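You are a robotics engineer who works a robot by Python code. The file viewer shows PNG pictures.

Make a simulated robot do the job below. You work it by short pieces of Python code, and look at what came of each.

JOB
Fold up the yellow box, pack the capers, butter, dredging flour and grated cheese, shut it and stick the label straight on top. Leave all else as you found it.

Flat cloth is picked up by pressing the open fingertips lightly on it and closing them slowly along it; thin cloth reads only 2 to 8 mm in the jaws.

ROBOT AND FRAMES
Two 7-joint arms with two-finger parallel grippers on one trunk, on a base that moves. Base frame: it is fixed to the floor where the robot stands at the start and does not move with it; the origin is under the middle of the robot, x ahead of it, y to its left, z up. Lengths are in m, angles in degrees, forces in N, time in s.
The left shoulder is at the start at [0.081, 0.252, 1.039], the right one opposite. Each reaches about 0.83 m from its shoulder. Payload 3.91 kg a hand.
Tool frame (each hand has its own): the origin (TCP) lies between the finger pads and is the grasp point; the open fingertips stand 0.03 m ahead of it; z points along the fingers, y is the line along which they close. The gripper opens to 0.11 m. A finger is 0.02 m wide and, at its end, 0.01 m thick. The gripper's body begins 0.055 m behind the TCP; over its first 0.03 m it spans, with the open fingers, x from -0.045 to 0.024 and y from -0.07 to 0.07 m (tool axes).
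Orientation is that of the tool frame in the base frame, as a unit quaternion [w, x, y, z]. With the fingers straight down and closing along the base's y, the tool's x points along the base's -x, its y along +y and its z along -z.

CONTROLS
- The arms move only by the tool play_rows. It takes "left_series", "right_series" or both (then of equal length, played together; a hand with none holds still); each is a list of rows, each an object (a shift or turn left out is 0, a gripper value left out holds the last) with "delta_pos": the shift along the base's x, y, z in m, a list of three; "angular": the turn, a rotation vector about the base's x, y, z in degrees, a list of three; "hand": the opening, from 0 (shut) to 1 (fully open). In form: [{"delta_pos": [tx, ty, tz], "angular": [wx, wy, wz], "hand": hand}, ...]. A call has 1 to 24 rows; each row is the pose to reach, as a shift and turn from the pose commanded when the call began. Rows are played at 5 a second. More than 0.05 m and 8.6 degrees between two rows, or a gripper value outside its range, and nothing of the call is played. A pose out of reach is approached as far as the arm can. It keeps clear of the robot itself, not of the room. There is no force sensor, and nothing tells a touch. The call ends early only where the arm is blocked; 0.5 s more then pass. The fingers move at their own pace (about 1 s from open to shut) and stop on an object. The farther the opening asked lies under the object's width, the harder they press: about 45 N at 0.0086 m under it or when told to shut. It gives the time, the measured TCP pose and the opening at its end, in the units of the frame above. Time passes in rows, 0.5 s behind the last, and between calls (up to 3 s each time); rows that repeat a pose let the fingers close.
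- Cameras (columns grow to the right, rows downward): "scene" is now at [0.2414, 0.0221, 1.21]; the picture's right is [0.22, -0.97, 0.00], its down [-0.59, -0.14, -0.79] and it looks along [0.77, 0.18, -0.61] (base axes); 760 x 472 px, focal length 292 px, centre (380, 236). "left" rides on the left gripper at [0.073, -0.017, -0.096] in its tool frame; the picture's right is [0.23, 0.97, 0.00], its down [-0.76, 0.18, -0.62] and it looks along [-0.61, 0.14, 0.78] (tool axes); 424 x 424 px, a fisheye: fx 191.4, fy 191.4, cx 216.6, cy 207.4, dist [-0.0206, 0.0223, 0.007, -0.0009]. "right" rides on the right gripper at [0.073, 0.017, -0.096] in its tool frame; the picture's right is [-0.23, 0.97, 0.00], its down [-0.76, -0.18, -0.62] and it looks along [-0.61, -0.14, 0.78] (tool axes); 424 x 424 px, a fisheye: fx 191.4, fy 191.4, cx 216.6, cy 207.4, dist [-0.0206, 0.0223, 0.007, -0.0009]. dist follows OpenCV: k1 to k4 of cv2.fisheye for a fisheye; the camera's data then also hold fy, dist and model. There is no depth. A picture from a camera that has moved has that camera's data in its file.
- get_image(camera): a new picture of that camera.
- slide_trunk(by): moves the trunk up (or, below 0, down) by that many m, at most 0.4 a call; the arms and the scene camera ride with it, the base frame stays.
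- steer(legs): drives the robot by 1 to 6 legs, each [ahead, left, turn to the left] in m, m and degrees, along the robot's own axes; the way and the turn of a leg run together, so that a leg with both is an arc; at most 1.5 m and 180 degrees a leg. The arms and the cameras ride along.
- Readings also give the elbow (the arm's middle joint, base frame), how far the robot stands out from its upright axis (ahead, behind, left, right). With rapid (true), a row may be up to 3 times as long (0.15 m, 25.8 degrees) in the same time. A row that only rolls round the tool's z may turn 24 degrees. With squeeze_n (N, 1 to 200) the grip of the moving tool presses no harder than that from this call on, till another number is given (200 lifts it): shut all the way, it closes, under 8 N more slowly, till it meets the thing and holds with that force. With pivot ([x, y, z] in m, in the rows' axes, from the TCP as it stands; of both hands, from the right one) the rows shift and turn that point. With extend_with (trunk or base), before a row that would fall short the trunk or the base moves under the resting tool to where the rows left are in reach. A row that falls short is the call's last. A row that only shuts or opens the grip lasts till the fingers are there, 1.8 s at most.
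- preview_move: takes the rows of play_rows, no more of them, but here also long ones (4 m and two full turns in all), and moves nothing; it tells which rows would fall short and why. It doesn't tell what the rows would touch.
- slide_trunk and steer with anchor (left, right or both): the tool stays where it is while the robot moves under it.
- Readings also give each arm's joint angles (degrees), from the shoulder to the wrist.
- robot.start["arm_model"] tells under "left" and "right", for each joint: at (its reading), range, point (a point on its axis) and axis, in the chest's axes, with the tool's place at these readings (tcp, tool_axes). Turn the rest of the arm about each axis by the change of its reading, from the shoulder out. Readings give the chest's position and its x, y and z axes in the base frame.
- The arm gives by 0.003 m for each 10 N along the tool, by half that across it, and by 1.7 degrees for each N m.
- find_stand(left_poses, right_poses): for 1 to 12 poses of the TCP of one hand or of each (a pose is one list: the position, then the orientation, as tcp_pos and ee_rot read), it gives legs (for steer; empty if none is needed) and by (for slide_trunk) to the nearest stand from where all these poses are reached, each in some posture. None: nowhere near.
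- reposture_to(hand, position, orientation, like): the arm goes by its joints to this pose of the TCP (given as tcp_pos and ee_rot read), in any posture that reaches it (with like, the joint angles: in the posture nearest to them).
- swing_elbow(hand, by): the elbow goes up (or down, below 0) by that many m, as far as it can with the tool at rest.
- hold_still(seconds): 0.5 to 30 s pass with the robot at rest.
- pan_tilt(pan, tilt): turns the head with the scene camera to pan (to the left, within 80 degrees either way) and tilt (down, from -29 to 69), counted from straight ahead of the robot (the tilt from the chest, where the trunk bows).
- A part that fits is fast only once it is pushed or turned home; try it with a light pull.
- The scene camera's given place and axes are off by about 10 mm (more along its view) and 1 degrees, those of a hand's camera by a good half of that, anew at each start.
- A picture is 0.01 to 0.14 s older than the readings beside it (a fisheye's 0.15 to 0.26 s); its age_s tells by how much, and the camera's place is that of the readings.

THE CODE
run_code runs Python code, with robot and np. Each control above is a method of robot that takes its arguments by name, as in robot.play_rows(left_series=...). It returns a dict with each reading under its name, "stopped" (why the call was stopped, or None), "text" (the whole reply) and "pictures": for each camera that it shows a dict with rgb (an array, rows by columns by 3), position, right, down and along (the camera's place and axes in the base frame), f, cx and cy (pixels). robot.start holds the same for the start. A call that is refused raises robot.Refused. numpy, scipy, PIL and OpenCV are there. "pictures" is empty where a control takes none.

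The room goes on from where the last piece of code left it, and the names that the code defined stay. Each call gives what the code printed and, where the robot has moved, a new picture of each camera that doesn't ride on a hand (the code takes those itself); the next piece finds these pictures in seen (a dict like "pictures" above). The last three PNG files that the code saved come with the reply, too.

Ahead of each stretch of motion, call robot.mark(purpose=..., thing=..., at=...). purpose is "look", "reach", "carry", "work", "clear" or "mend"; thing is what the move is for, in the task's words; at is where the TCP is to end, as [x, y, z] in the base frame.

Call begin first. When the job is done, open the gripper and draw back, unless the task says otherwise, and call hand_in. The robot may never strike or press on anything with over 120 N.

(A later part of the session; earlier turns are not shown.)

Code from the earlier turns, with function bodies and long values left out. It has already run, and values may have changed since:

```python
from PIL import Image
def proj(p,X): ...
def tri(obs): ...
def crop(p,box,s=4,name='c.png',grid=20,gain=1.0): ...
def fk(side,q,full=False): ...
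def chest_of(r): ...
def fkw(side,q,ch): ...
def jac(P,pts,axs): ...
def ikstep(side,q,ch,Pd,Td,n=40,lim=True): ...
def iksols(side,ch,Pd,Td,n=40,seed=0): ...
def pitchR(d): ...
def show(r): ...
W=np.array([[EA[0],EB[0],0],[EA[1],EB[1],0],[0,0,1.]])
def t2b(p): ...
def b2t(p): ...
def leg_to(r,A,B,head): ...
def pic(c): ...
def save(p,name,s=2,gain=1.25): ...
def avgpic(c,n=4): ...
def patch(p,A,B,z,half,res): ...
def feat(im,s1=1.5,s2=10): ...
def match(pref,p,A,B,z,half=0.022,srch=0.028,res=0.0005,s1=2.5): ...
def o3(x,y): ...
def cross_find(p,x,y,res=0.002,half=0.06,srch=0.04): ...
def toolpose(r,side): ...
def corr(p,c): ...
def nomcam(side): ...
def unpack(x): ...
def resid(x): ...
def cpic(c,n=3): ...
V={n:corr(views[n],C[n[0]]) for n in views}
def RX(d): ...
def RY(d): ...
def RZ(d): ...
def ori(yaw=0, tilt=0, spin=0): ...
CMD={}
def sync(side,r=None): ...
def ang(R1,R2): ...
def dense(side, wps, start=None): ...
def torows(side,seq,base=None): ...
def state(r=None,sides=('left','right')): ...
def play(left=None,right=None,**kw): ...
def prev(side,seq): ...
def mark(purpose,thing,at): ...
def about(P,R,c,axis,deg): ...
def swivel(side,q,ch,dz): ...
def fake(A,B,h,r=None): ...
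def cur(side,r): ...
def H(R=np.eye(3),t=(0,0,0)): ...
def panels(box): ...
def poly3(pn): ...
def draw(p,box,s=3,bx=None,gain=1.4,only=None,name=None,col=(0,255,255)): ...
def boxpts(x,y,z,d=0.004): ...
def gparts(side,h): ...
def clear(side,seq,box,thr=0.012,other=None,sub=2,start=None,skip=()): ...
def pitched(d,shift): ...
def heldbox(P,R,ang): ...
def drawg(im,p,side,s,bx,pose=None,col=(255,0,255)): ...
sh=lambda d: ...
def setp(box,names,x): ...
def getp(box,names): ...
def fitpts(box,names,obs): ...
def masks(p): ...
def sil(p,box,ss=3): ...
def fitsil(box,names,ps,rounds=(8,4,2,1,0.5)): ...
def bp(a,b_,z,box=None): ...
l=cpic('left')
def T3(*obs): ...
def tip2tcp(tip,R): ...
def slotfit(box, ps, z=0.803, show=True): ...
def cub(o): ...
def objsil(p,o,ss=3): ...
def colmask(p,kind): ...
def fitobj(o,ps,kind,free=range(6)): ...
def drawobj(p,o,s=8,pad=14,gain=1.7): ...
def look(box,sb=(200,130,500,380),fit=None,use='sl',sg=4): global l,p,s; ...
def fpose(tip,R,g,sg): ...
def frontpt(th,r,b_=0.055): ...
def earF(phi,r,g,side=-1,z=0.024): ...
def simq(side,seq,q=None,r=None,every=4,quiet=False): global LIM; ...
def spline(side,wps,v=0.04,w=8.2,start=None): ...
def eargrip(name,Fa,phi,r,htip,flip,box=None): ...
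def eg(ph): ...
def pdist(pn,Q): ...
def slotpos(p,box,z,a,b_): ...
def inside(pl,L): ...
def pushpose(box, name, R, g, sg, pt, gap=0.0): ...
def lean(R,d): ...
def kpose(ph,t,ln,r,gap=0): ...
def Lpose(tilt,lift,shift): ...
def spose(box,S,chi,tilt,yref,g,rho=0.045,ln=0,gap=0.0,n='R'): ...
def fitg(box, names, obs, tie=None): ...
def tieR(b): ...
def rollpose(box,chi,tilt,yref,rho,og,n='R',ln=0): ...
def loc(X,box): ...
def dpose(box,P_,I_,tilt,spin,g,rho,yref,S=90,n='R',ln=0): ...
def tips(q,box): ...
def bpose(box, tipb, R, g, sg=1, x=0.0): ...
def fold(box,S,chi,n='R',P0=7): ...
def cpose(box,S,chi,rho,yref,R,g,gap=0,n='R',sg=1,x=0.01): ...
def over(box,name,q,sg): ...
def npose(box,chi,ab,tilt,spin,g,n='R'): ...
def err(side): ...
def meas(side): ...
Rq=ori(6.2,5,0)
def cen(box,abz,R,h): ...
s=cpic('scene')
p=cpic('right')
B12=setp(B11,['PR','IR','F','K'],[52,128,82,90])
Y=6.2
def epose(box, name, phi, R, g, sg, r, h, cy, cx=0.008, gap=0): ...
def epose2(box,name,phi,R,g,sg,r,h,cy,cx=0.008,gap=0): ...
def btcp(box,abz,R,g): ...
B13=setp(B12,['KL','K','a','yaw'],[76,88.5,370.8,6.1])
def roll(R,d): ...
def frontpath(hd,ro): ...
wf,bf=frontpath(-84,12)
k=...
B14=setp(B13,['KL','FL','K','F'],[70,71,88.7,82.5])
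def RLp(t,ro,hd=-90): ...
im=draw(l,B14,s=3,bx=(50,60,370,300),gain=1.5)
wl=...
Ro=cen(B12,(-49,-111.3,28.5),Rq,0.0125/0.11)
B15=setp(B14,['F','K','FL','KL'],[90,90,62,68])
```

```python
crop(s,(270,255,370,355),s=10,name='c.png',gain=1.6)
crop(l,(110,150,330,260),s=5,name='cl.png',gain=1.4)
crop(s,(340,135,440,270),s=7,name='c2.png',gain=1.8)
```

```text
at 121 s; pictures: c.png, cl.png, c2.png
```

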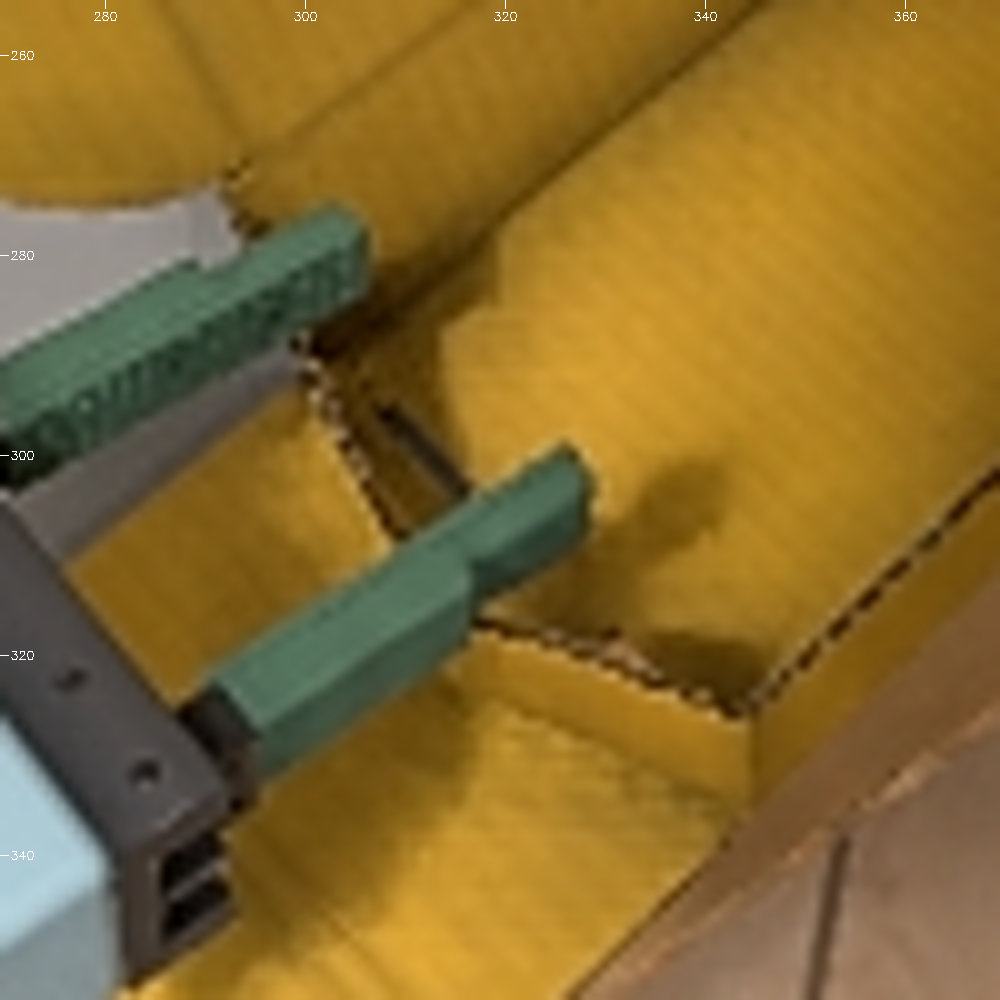

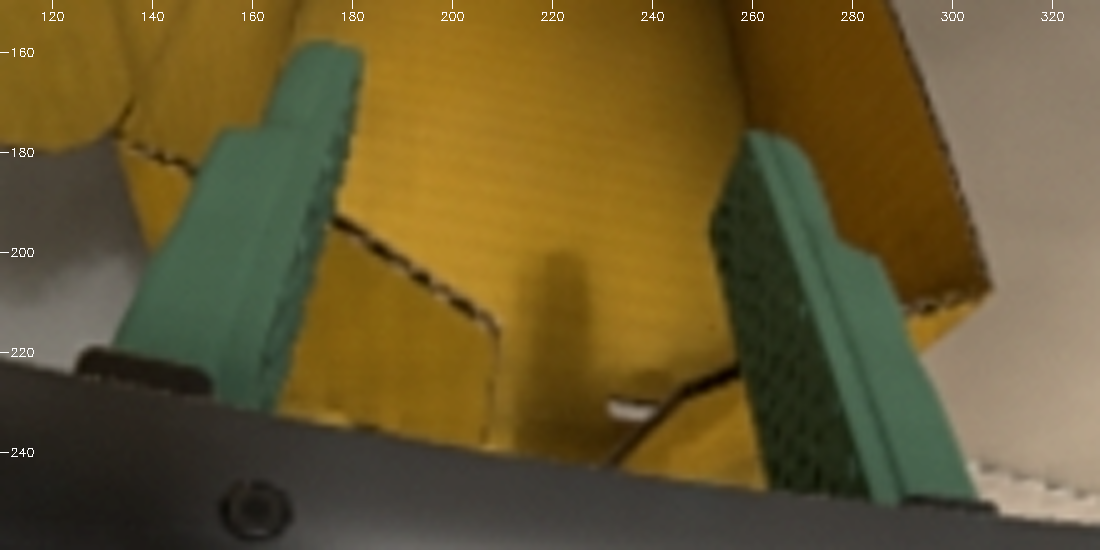

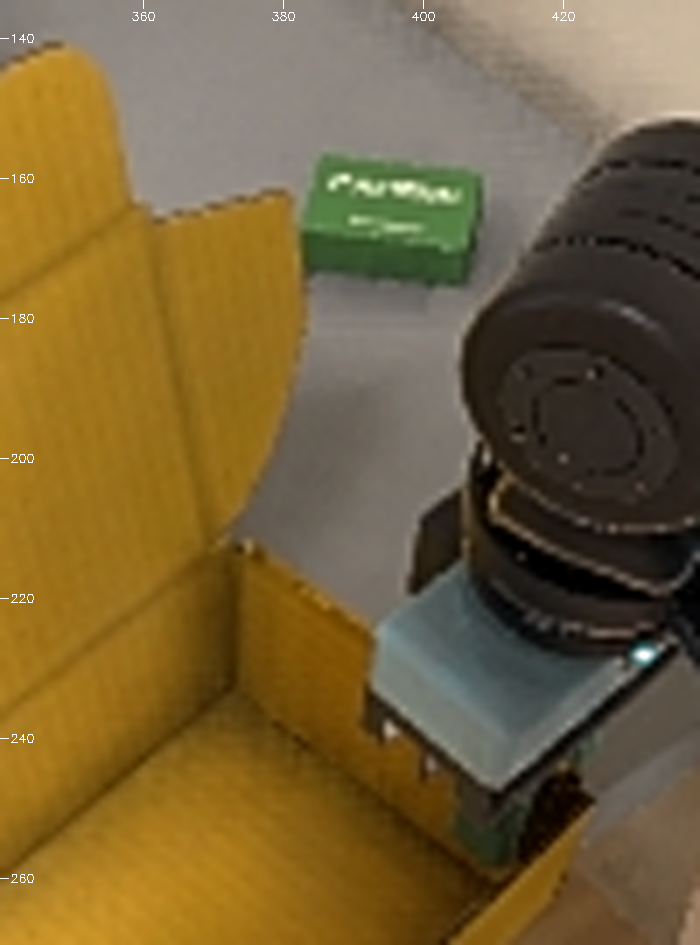

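```python
obs=[(s,'F',(0.065,-0.113,0),(344,325.7)),(s,'F',(0.065,0.113,0),(424.2,249)),(s,'F',(0,-0.113,0),(344.8,335.3)),(s,'K',(0.065,0.113,0),(292,272.5)),(s,'L',(0.131,-0.105,0),(360,164.5)),(s,'DR',(0.057,0.122-0.016,0),(381,161.5)),
(s,'base',(0.0355,0.1105,0.0015),(311.8,299.3)),(l,'F',(0.065,-0.113,0),(307.5,207.5)),(l,'K',(0.065,0.113,0),(132.5,177)),(l,'KL',(0.063,-0.048,0),(209.5,214.5)),(l,'FL',(0.04,0.062,0),(245,228)),
(p,'base',(-0.068,-0.1155,-0.0015),(205,137.5)),(p,'F',(0.065,0.113,0),(205.5,174)),(p,'SR',(0.066,-0.068,0),(204.5,188))]
B15=fitg(setp(B14,['pitch','F','K','FL','KL'],[1,83,85,62,68]),['a','b','z','yaw','pitch','roll','F','K','FL','KL','L'],obs)
print(tips(meas('left'),B15),tips(meas('right'),B15))
draw(s,B15,s=4,bx=(220,130,480,390),name='c.png'); draw(l,B15,s=2,name='cl.png')
```

```text
{'a': 365.0, 'b': -459.4, 'z': 800.1, 'yaw': 8.7, 'pitch': -1.2, 'roll': -1.3, 'F': 84.3, 'K': 83.4, 'FL': 52.3, 'KL': 75.7, 'L': -2.7} res [ 0.   0.  -0.1 -1.8  0.4 -0.7  0.1  1.3  0.2 -1.6  0.7 -1.7  0.4 -0.1 -2.9  0.1  0.5  1.3 -1.1 -0.3 35.3 -1.2  0.6 -0.1  0.3  0.2  0.2 -0.5]
[array([-19., 108.,  70.]), array([ 39., 105.,  71.])] [array([ -49., -101.,   29.]), array([ -49., -115.,   29.])]
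at 121 s; pictures: c.png, cl.png
```

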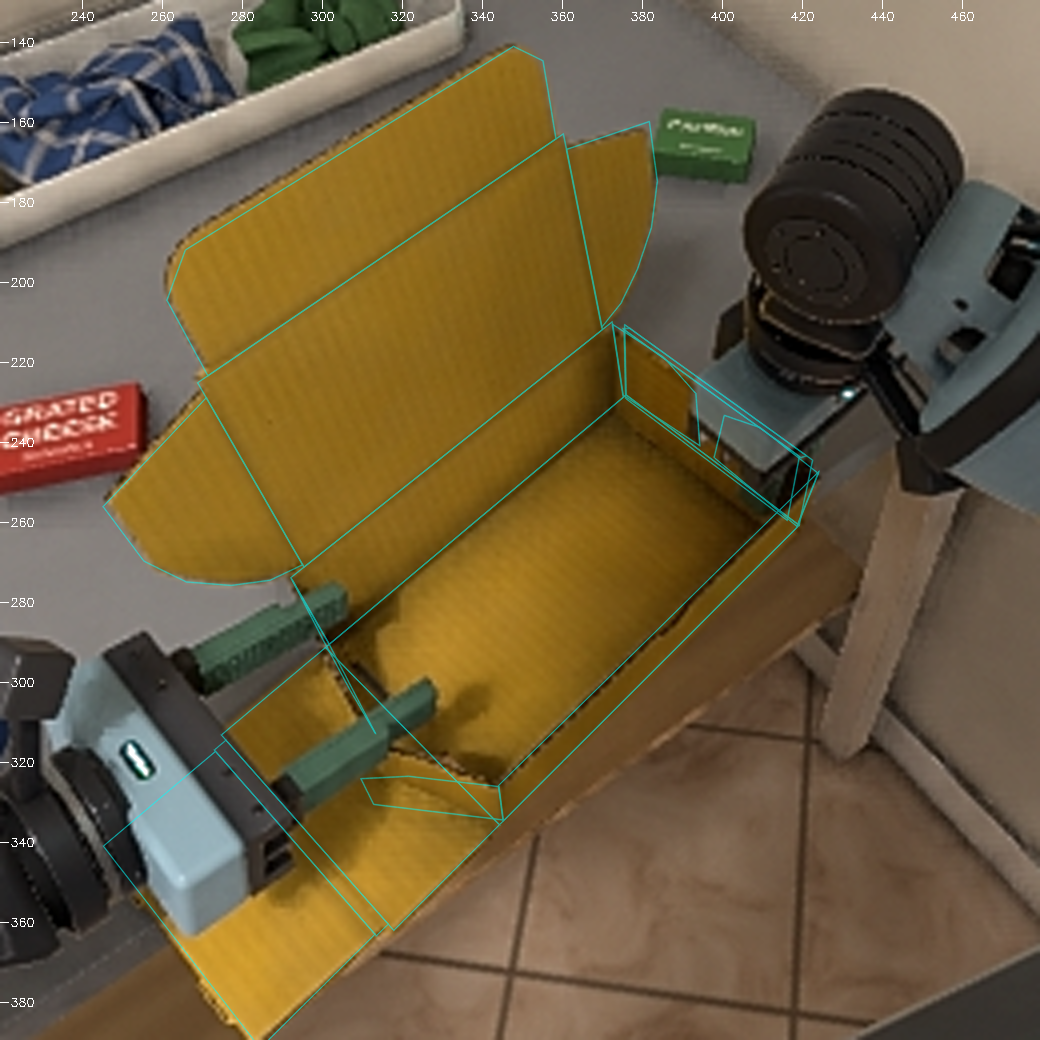

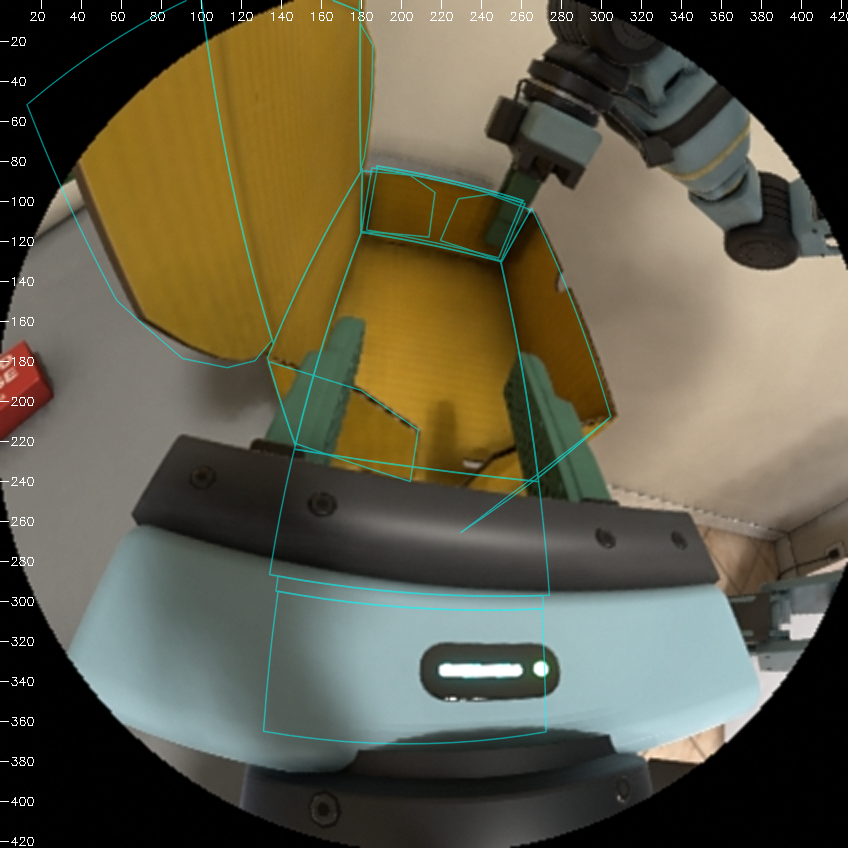

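```python
obs2=[o for o in obs if o[1]!='FL']
B15=fitg(setp(B15,['z','pitch','roll','FL'],[801.5,0,0,68]),['a','b','yaw','F','K','KL','L'],obs2)
Y=B15['yaw']; t=tips(CMD['left'],B15); print(t,tips(meas('left'),B15))
fa,fb,fz=t[1]
def Lf(da,dz,ro,g,hd=-91.5): return bpose(B15,(fa+da,fb,fz+dz),RLp(75,ro,hd),g,sg=-1)
wl=[Lf(-3.5,-1,-3,0.064,-92),Lf(-7,-2,-6.5,0.072),Lf(-7.5,-2,-6.5,0.076),Lf(-7.5,-2,-3.5,0.076),Lf(-7.5,-2,-1,0.076)]
for q in wl: print(tips(q,B15))
mark('work','yellow box: front and back walls upright',wl[-1][0])
r=play(left=wl); state()
B16=setp(B15,['K'],[90])
look(B16,sb=(220,130,480,390),sg=4)
crop(p,(150,110,300,260),s=7,name='cr.png',gain=2.8)
```

```text
{'a': 363.3, 'b': -457.9, 'yaw': 8.9, 'F': 83.8, 'K': 83.1, 'KL': 73.4, 'L': -2.0} res [ 0.2 -0.6  0.1 -1.8  0.2 -0.3 -0.4  0.9  0.3 -1.6  0.5 -1.  -0.   0.4  1.4 -3.2  0.2 -0.3 -0.3 -0.1  2.1 -1.7  0.   0.   0.4  0.3]
[array([-17., 107.,  65.]), array([ 42., 105.,  65.])] [array([-17., 106.,  69.]), array([ 41., 103.,  69.])]
[array([-25., 106.,  67.]), array([ 38., 105.,  64.])]
[array([-37., 105.,  71.]), array([ 35., 105.,  63.])]
[array([-41., 105.,  71.]), array([ 34., 105.,  63.])]
[array([-41., 106.,  67.]), array([ 34., 105.,  63.])]
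[array([-41., 107.,  64.]), array([ 34., 105.,  63.])]
left tcp [ 0.3402 -0.3244  0.8768] err mm [0.5 0.7 3.9] deg [-0.7 -0.5 -0.1] gap 0.0754 q [30.3, 27.5, -43.9, 110.2, 68.1, -29.0, 139.1] elbow [0.171 0.127 0.91 ]
t 122.7 stopped None out [0.51, 0.28, 0.463, 0.495] chest [-0.033 -0.219  1.21 ]
left tcp [ 0.3402 -0.3244  0.8768] err mm [0.5 0.7 3.9] deg [-0.7 -0.5 -0.1] gap 0.0754 q [30.3, 27.5, -43.9, 110.2, 68.1, -29.0, 139.1] elbow [0.171 0.127 0.91 ]
right tcp [ 0.3306 -0.5734  0.8596] err mm [-0.3 -0.5 -0.3] deg [0.1 0.  0.2] gap 0.0136 q [48.5, 32.2, -32.7, 104.8, 43.0, -105.4, 15.6] elbow [ 0.034 -0.668  0.964]
t 122.7 stopped None out [0.51, 0.28, 0.463, 0.495] chest [-0.033 -0.219  1.21 ]
at 123 s; pictures: scene, c.png, cl.png, cr.png
```

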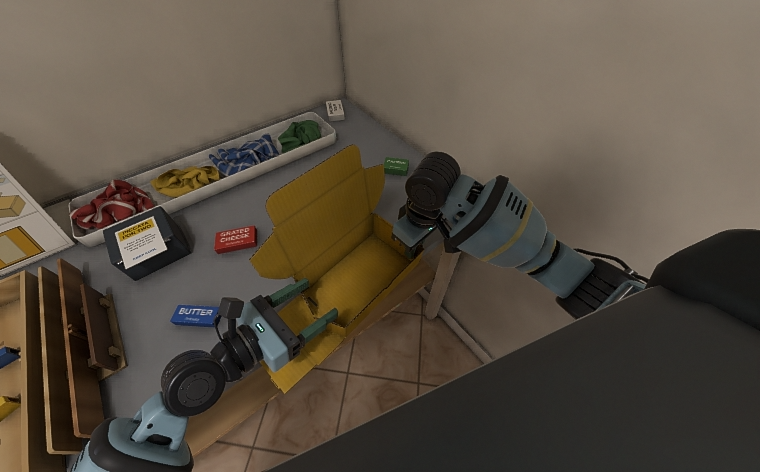

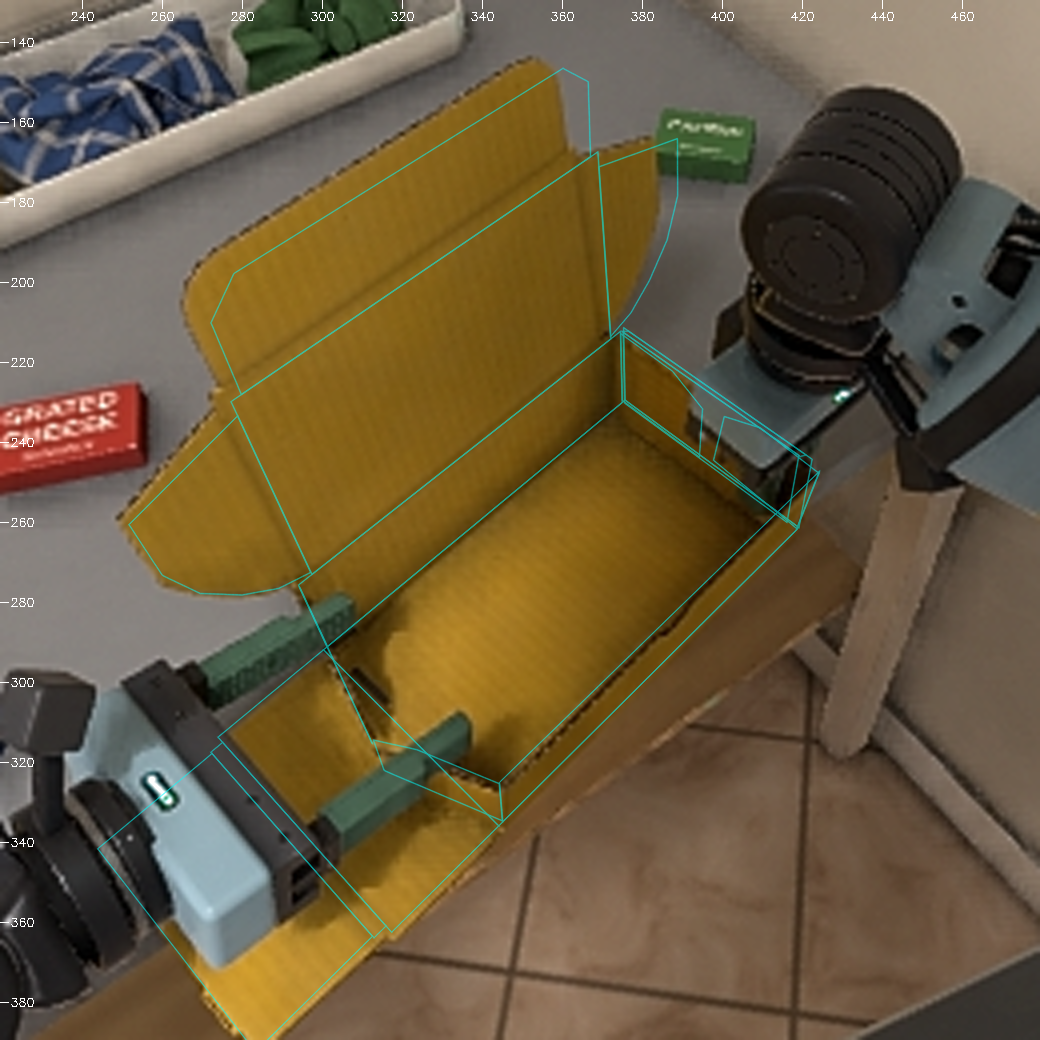

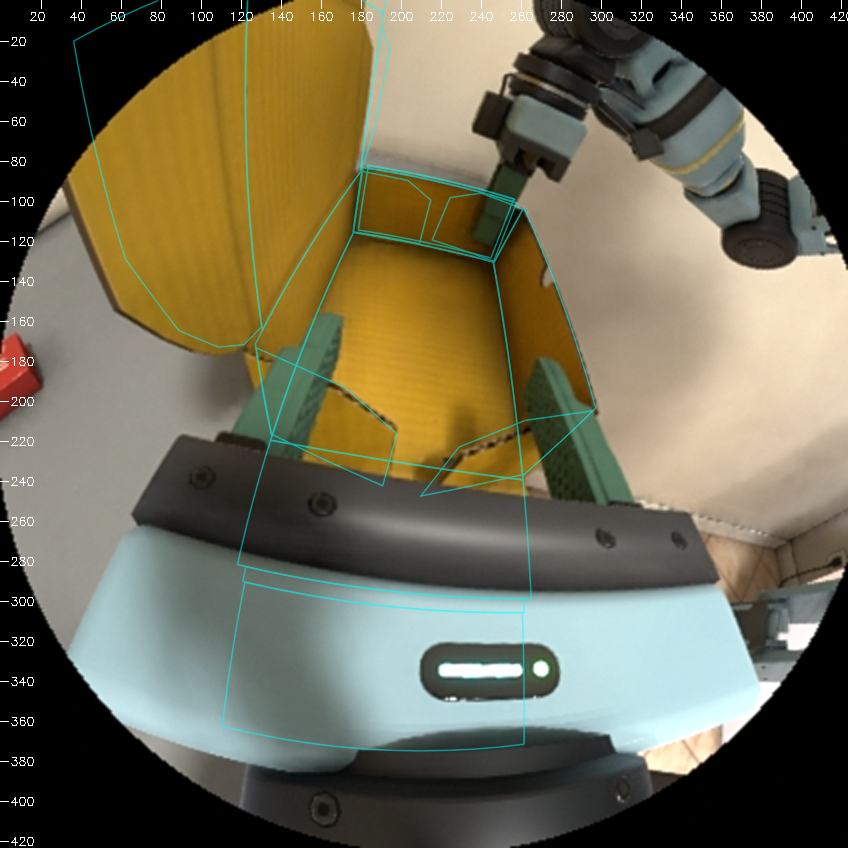

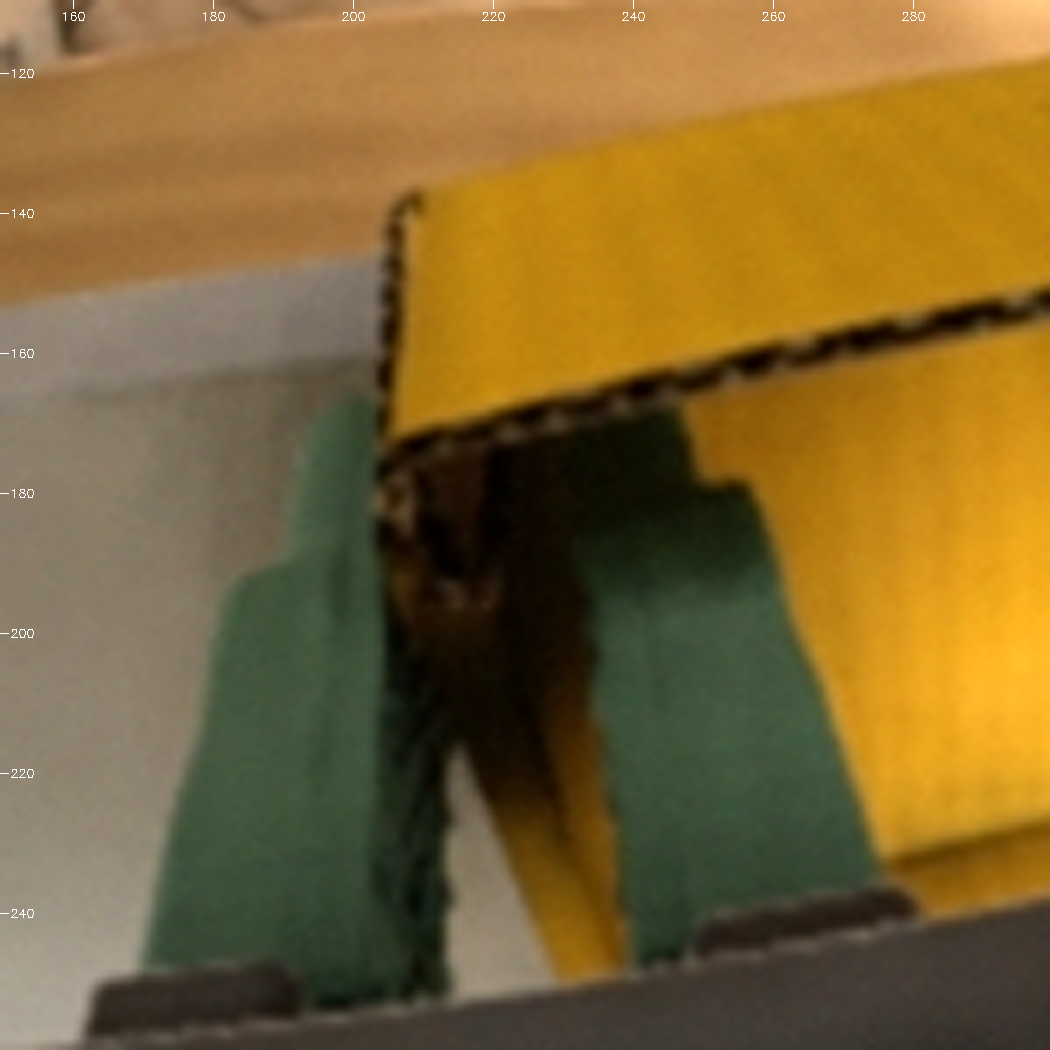

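```python
wl=[Lf(-8,-3,1.0,0.075),Lf(-10,-4,2,0.068),Lf(-12,-5,3,0.061)]
for q in wl: print(tips(q,B15))
mark('work','yellow box: front and back walls upright',wl[-1][0])
r=play(left=wl); state()
B16=setp(B15,['K','F'],[90,90])
look(B16,sb=(220,130,480,390),sg=4)
crop(p,(150,110,300,260),s=7,name='cr.png',gain=2.8)
```

```text
[array([-41., 107.,  61.]), array([ 34., 105.,  62.])]
[array([-36., 107.,  59.]), array([ 32., 105.,  61.])]
[array([-31., 107.,  57.]), array([ 30., 105.,  60.])]
left tcp [ 0.345  -0.3257  0.8753] err mm [ 2.3 -1.4  7.6] deg [-1.1  0.   0.2] gap 0.0609 q [31.2, 28.1, -44.9, 109.3, 69.9, -27.6, 134.7] elbow [0.174 0.13  0.912]
t 124.0 stopped None out [0.51, 0.28, 0.466, 0.494] chest [-0.033 -0.219  1.21 ]
left tcp [ 0.345  -0.3257  0.8753] err mm [ 2.3 -1.4  7.6] deg [-1.1  0.   0.2] gap 0.0609 q [31.2, 28.1, -44.9, 109.3, 69.9, -27.6, 134.7] elbow [0.174 0.13  0.912]
right tcp [ 0.3318 -0.5723  0.8596] err mm [ 0.9  0.6 -0.3] deg [0.  0.1 0.1] gap 0.0122 q [48.4, 32.2, -32.7, 104.8, 42.9, -105.4, 15.7] elbow [ 0.033 -0.668  0.963]
t 124.0 stopped None out [0.51, 0.28, 0.466, 0.494] chest [-0.033 -0.219  1.21 ]
at 124 s; pictures: scene, c.png, cl.png, cr.png
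```

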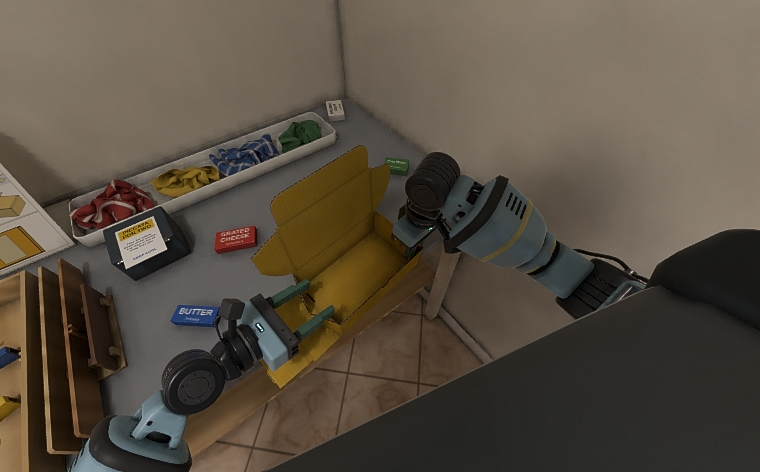

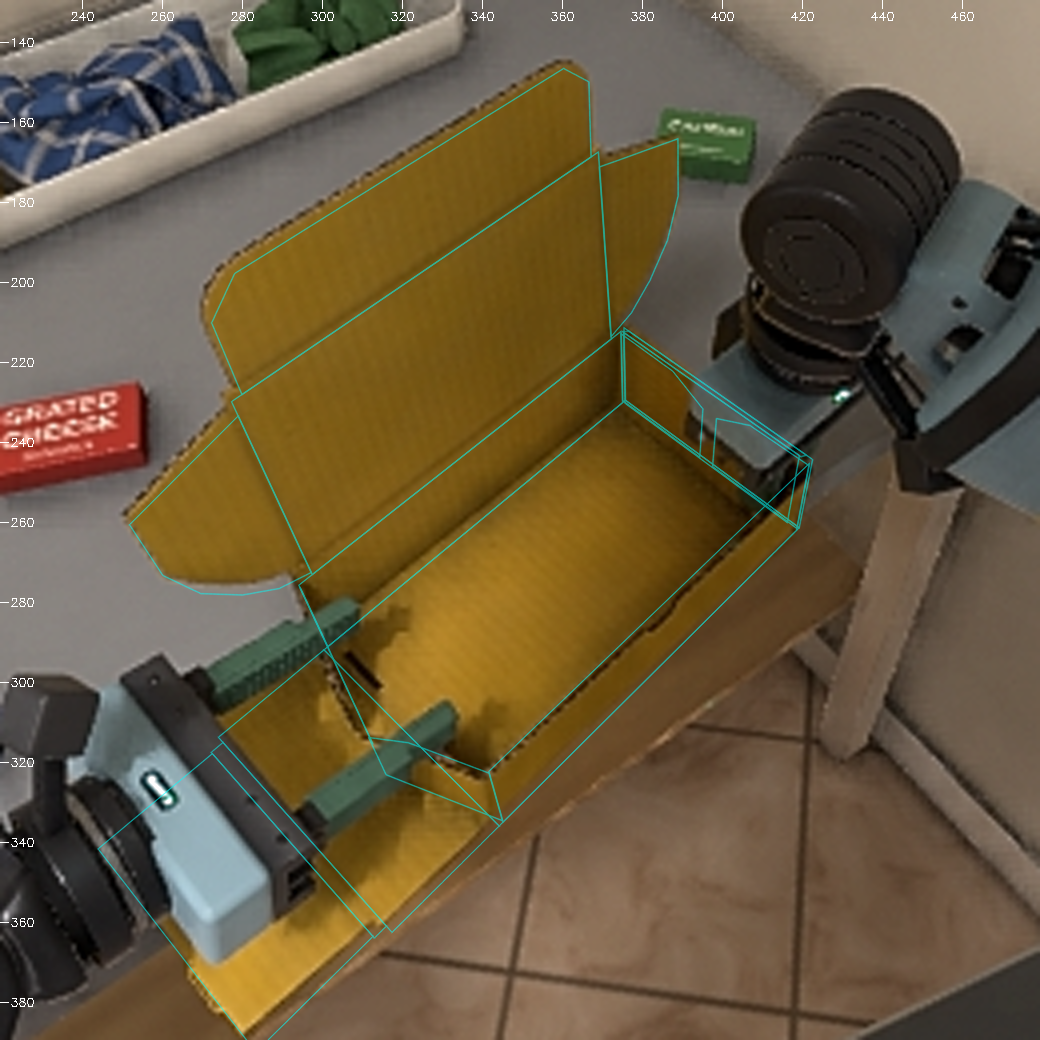

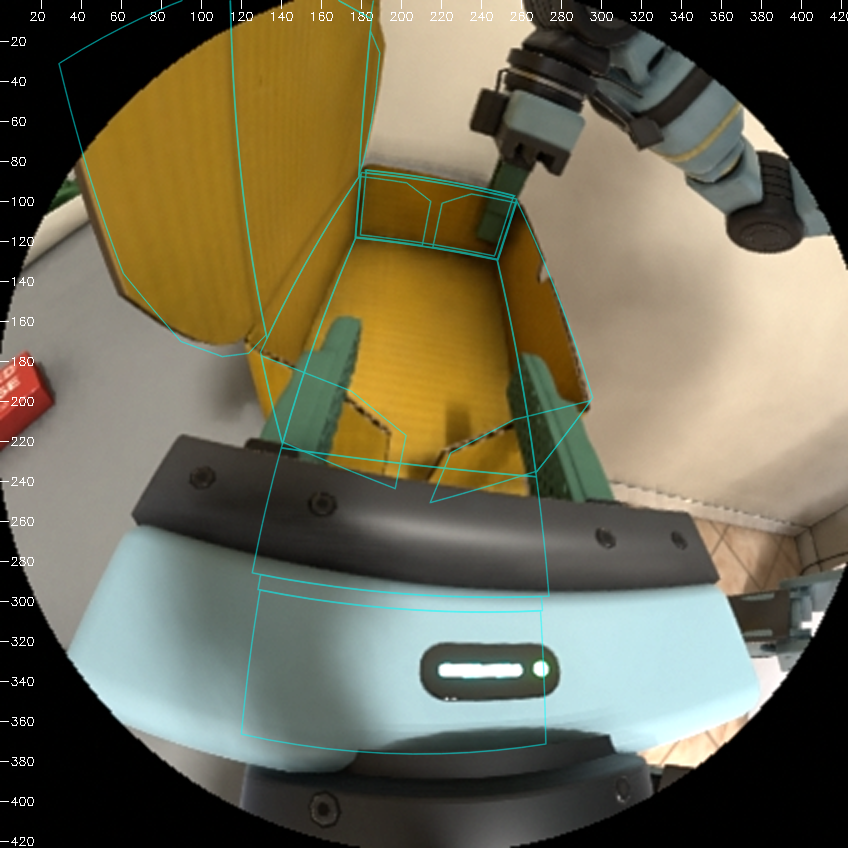

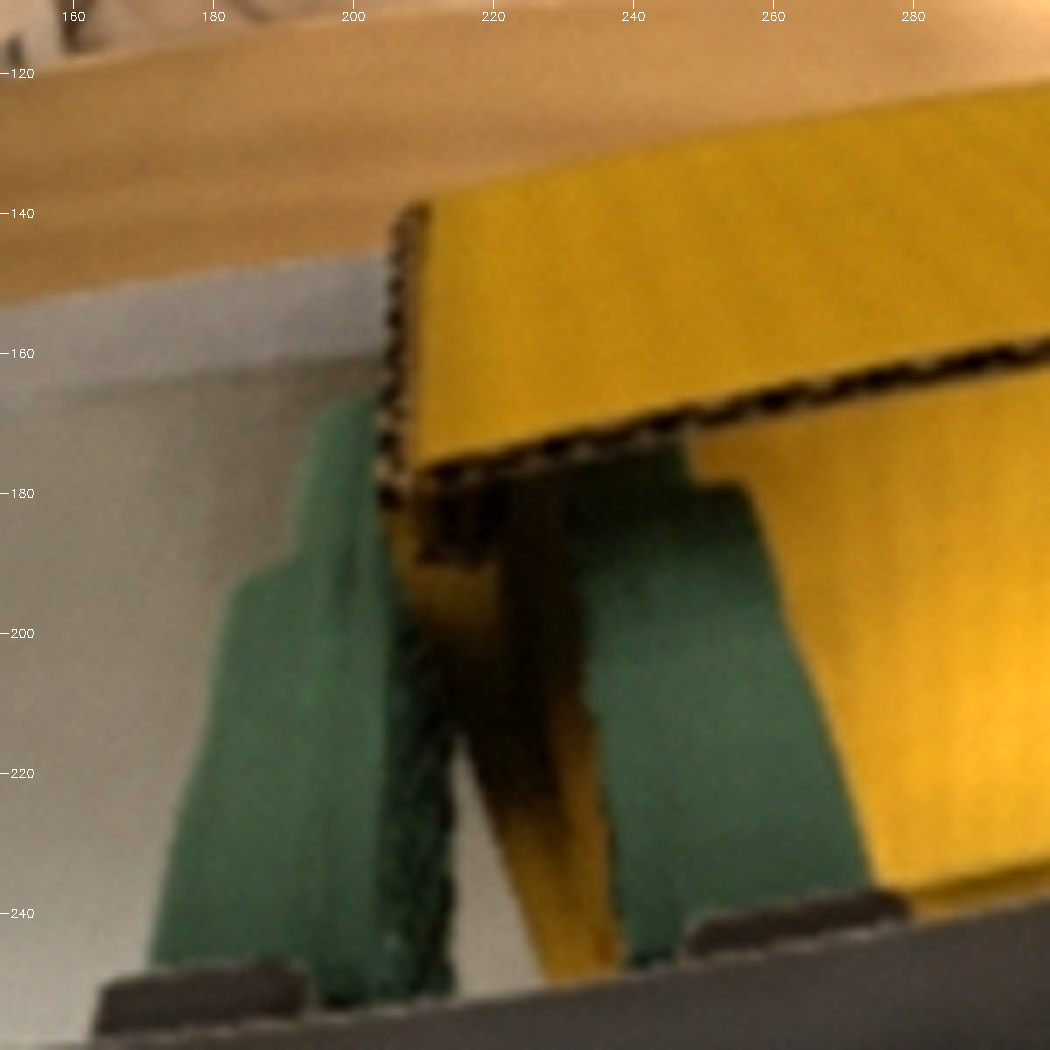

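```python
B16=setp(B15,['a','yaw','K','F'],[365.3,7.9,89,88.5]); Y=7.9
print(tips(meas('right'),B16))
t=np.mean(tips(meas('right'),B16),0)
Rq=ori(7.7,5,0)
wp=[cen(B16,(t[0],t[1]-1.3,z),Rq,0) for z in (28.5,28,27,24,21,18,15,13)]
mark('work','yellow box: press the right inner wall down',wp[-1][0])
r=play(right=wp,squeeze_n=12); state()
s=cpic('scene'); p=cpic('right'); l=cpic('left')
crop(s,(355,195,445,285),s=10,name='c.png',gain=2.2)
crop(p,(150,110,300,260),s=7,name='cr.png',gain=2.8)
crop(l,(165,65,275,145),s=9,name='cl.png',gain=2.0)
```

```text
[array([ -46., -103.,   28.]), array([ -47., -115.,   28.])]
right tcp [ 0.3317 -0.5739  0.851 ] err mm [-0.1 -0.1  6.6] deg [-0.3 -0.6 -0.1] gap 0.0089 q [48.1, 32.4, -33.3, 103.8, 42.2, -103.5, 13.8] elbow [ 0.031 -0.669  0.964]
t 125.9 stopped None out [0.512, 0.28, 0.466, 0.495] chest [-0.033 -0.218  1.21 ]
left tcp [ 0.3435 -0.3253  0.8756] err mm [ 0.8 -1.1  7.9] deg [-1.  -0.1  0.4] gap 0.0613 q [31.2, 28.1, -44.9, 109.2, 69.9, -27.5, 134.6] elbow [0.173 0.127 0.91 ]
right tcp [ 0.3317 -0.5739  0.851 ] err mm [-0.1 -0.1  6.6] deg [-0.3 -0.6 -0.1] gap 0.0089 q [48.1, 32.4, -33.3, 103.8, 42.2, -103.5, 13.8] elbow [ 0.031 -0.669  0.964]
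t 125.9 stopped None out [0.512, 0.28, 0.466, 0.495] chest [-0.033 -0.218  1.21 ]
at 126 s; pictures: scene, c.png, cr.png, cl.png
```

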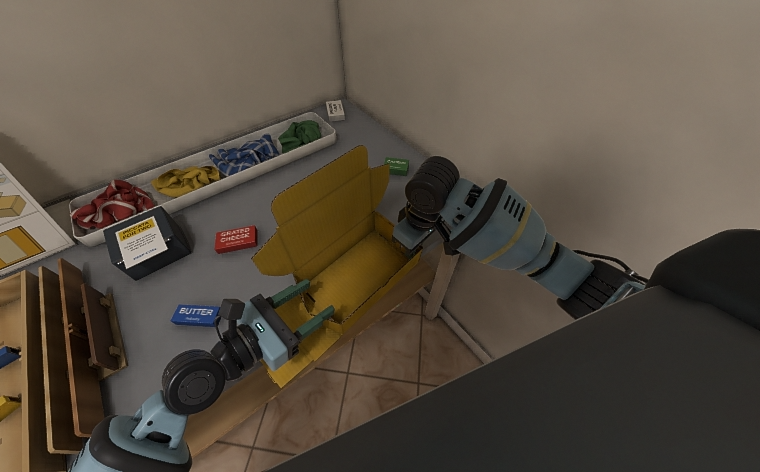

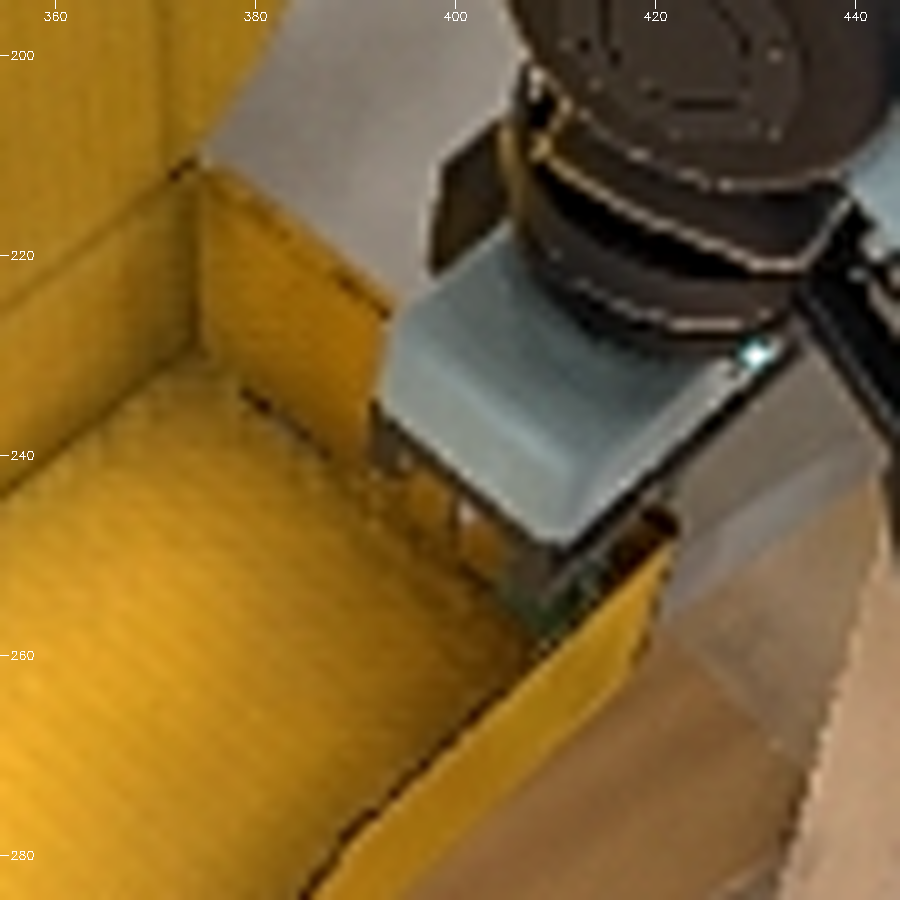

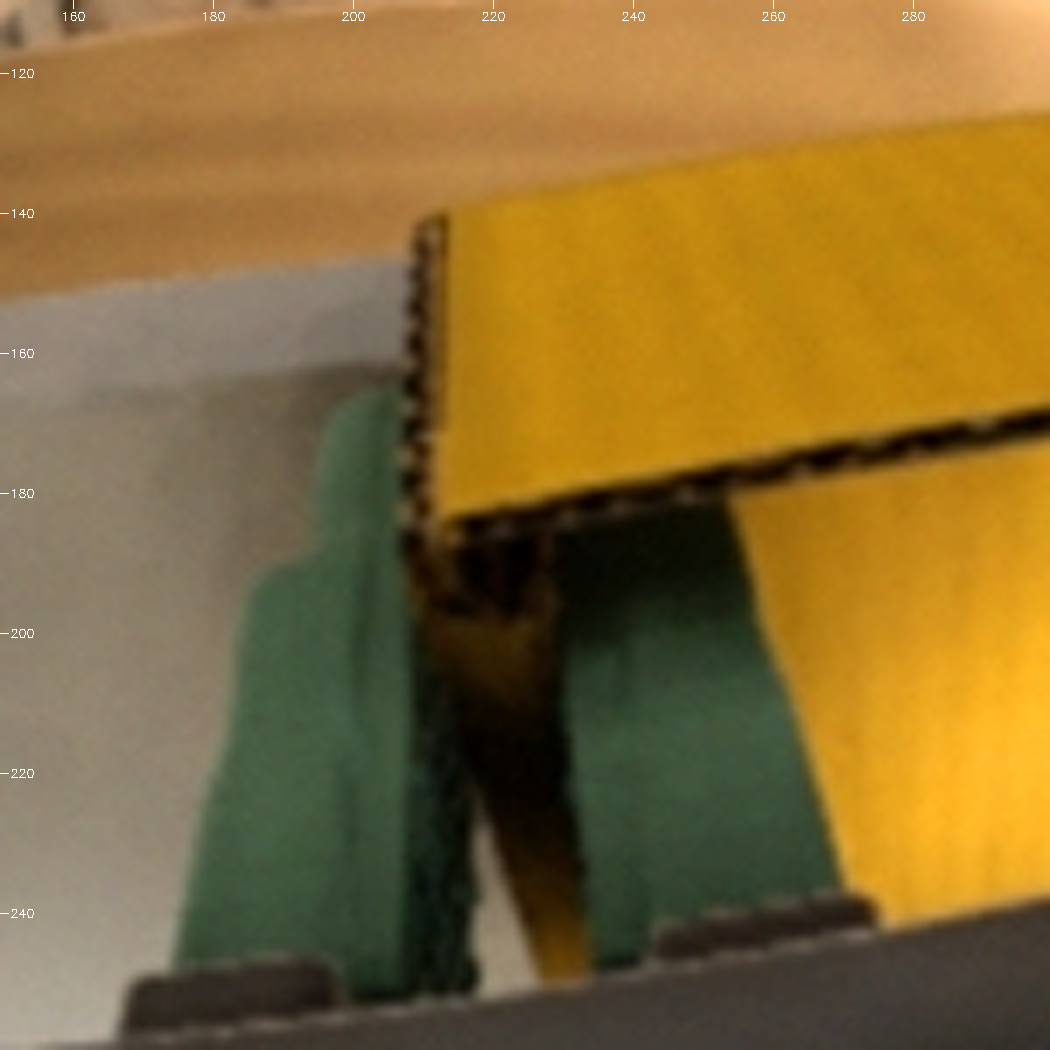

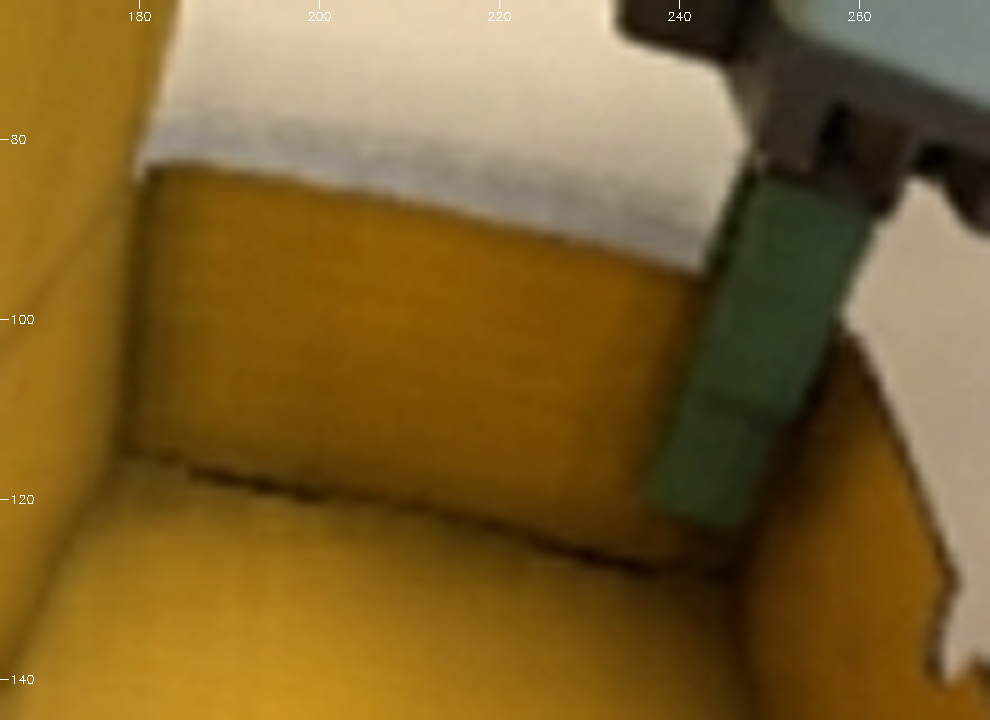

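```python
from scipy.ndimage import map_coordinates
def vprof(pic,box,a,b_,zs,ch=None):
    Q=np.array([box['c']+RZ(box['yaw'])@np.array([a,b_,z]) for z in zs]); uv=proj(pic,Q@W.T)
    return np.stack([map_coordinates(pic['rgb'][...,c].astype(float),[uv[:,1],uv[:,0]],order=1) for c in range(3)],1)
def foldh(pic,box,n='R'):
    sg=-1 if n=='R' else 1; zs=np.arange(-0.012,0.085,0.0002); out=[]
    for as_ in (np.linspace(0.027,0.044,9),np.linspace(-0.012,0.012,9)):
        pr=np.mean([vprof(pic,box,a,sg*0.1095,zs) for a in as_],0)
        lo=zs<0.012; zmin=zs[lo][np.argmin(pr[lo,0])]
        bl=pr[:,2]; m=zs>0.055; half=(bl[m][:20].mean()+bl[(zs>0.075)&(zs<0.078)].mean())/2; zt=zs[m][np.argmax(bl[m]>half)]
        out.append((round(zmin*1e3,1),round(pr[lo,0].min()),round(zt*1e3,1)))
    return out
print(foldh(l,B16))
V['p2_l']=l
import matplotlib; print(matplotlib.__version__)
```

```text
[(np.float64(4.4), 28, np.float64(71.4)), (np.float64(3.6), 33, np.float64(69.4))]
Traceback (most recent call last):
  File "code114", line 15, in <module>
    import matplotlib; print(matplotlib.__version__)
    ^^^^^^^^^^^^^^^^^
ModuleNotFoundError: No module named 'matplotlib'
at 126 s; pictures: none, as the robot has not moved
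```

```python
tm=np.mean(tips(meas('right'),B16),0); print(tm)
def RL_(d): return lean(Rq,d)
c0=t[1]-1.3
wp=[cen(B16,(t[0],c0+db,z),RL_(ln),g/0.11) for db,z,ln,g in [(-0.5,18,-1,.005),(-2,19.5,-4,.008),(-3.9,20,-8,.010),(-3.9,19,-8,.006),(-3.9,15,-8,.004),(-3.9,11,-8,.004),(-3.9,7,-8,.004),(-3.9,3,-8,.004),(-3.9,0,-8,.004)]]
simq('right',wp,every=9)
mark('work','yellow box: press the right inner wall down',wp[-1][0])
r=play(right=wp,squeeze_n=25); state()
print(tips(meas('right'),B16))
s=cpic('scene'); p=cpic('right'); l=cpic('left'); print(foldh(l,B16))
crop(s,(355,195,445,285),s=10,name='c.png',gain=2.2)
crop(p,(150,110,300,260),s=7,name='cr.png',gain=2.8)
crop(l,(165,65,275,145),s=9,name='cl.png',gain=2.0)
```

```text
[ -46.  -110.5   20. ]
8 [ 0.332 -0.574  0.831] [ 52.  36. -46. 104.  39. -99.  20.] elbow [ 0.04 -0.68  0.98] wrist [ 0.31 -0.55  1.02] 
elbow most right -0.687
right tcp [ 0.3324 -0.5739  0.8491] err mm [ 0.6 -0.3 18. ] deg [ 1.6 -0.8  0.3] gap 0.0128 q [48.5, 32.3, -36.8, 105.2, 36.3, -103.9, 15.5] elbow [ 0.032 -0.669  0.962]
t 128.0 stopped None out [0.508, 0.28, 0.466, 0.493] chest [-0.035 -0.219  1.21 ]
left tcp [ 0.3434 -0.3239  0.8746] err mm [0.7 0.4 6.9] deg [-1.  -0.5  0.3] gap 0.0613 q [31.1, 28.1, -45.0, 109.0, 69.7, -27.4, 134.3] elbow [0.173 0.127 0.91 ]
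right tcp [ 0.3324 -0.5739  0.8491] err mm [ 0.6 -0.3 18. ] deg [ 1.6 -0.8  0.3] gap 0.0128 q [48.5, 32.3, -36.8, 105.2, 36.3, -103.9, 15.5] elbow [ 0.032 -0.669  0.962]
t 128.0 stopped None out [0.508, 0.28, 0.466, 0.493] chest [-0.035 -0.219  1.21 ]
[array([ -45., -107.,   17.]), array([ -45., -120.,   19.])]
[(np.float64(4.8), 29, np.float64(72.2)), (np.float64(3.8), 36, np.float64(69.8))]
at 128 s; pictures: scene, c.png, cr.png, cl.png
```

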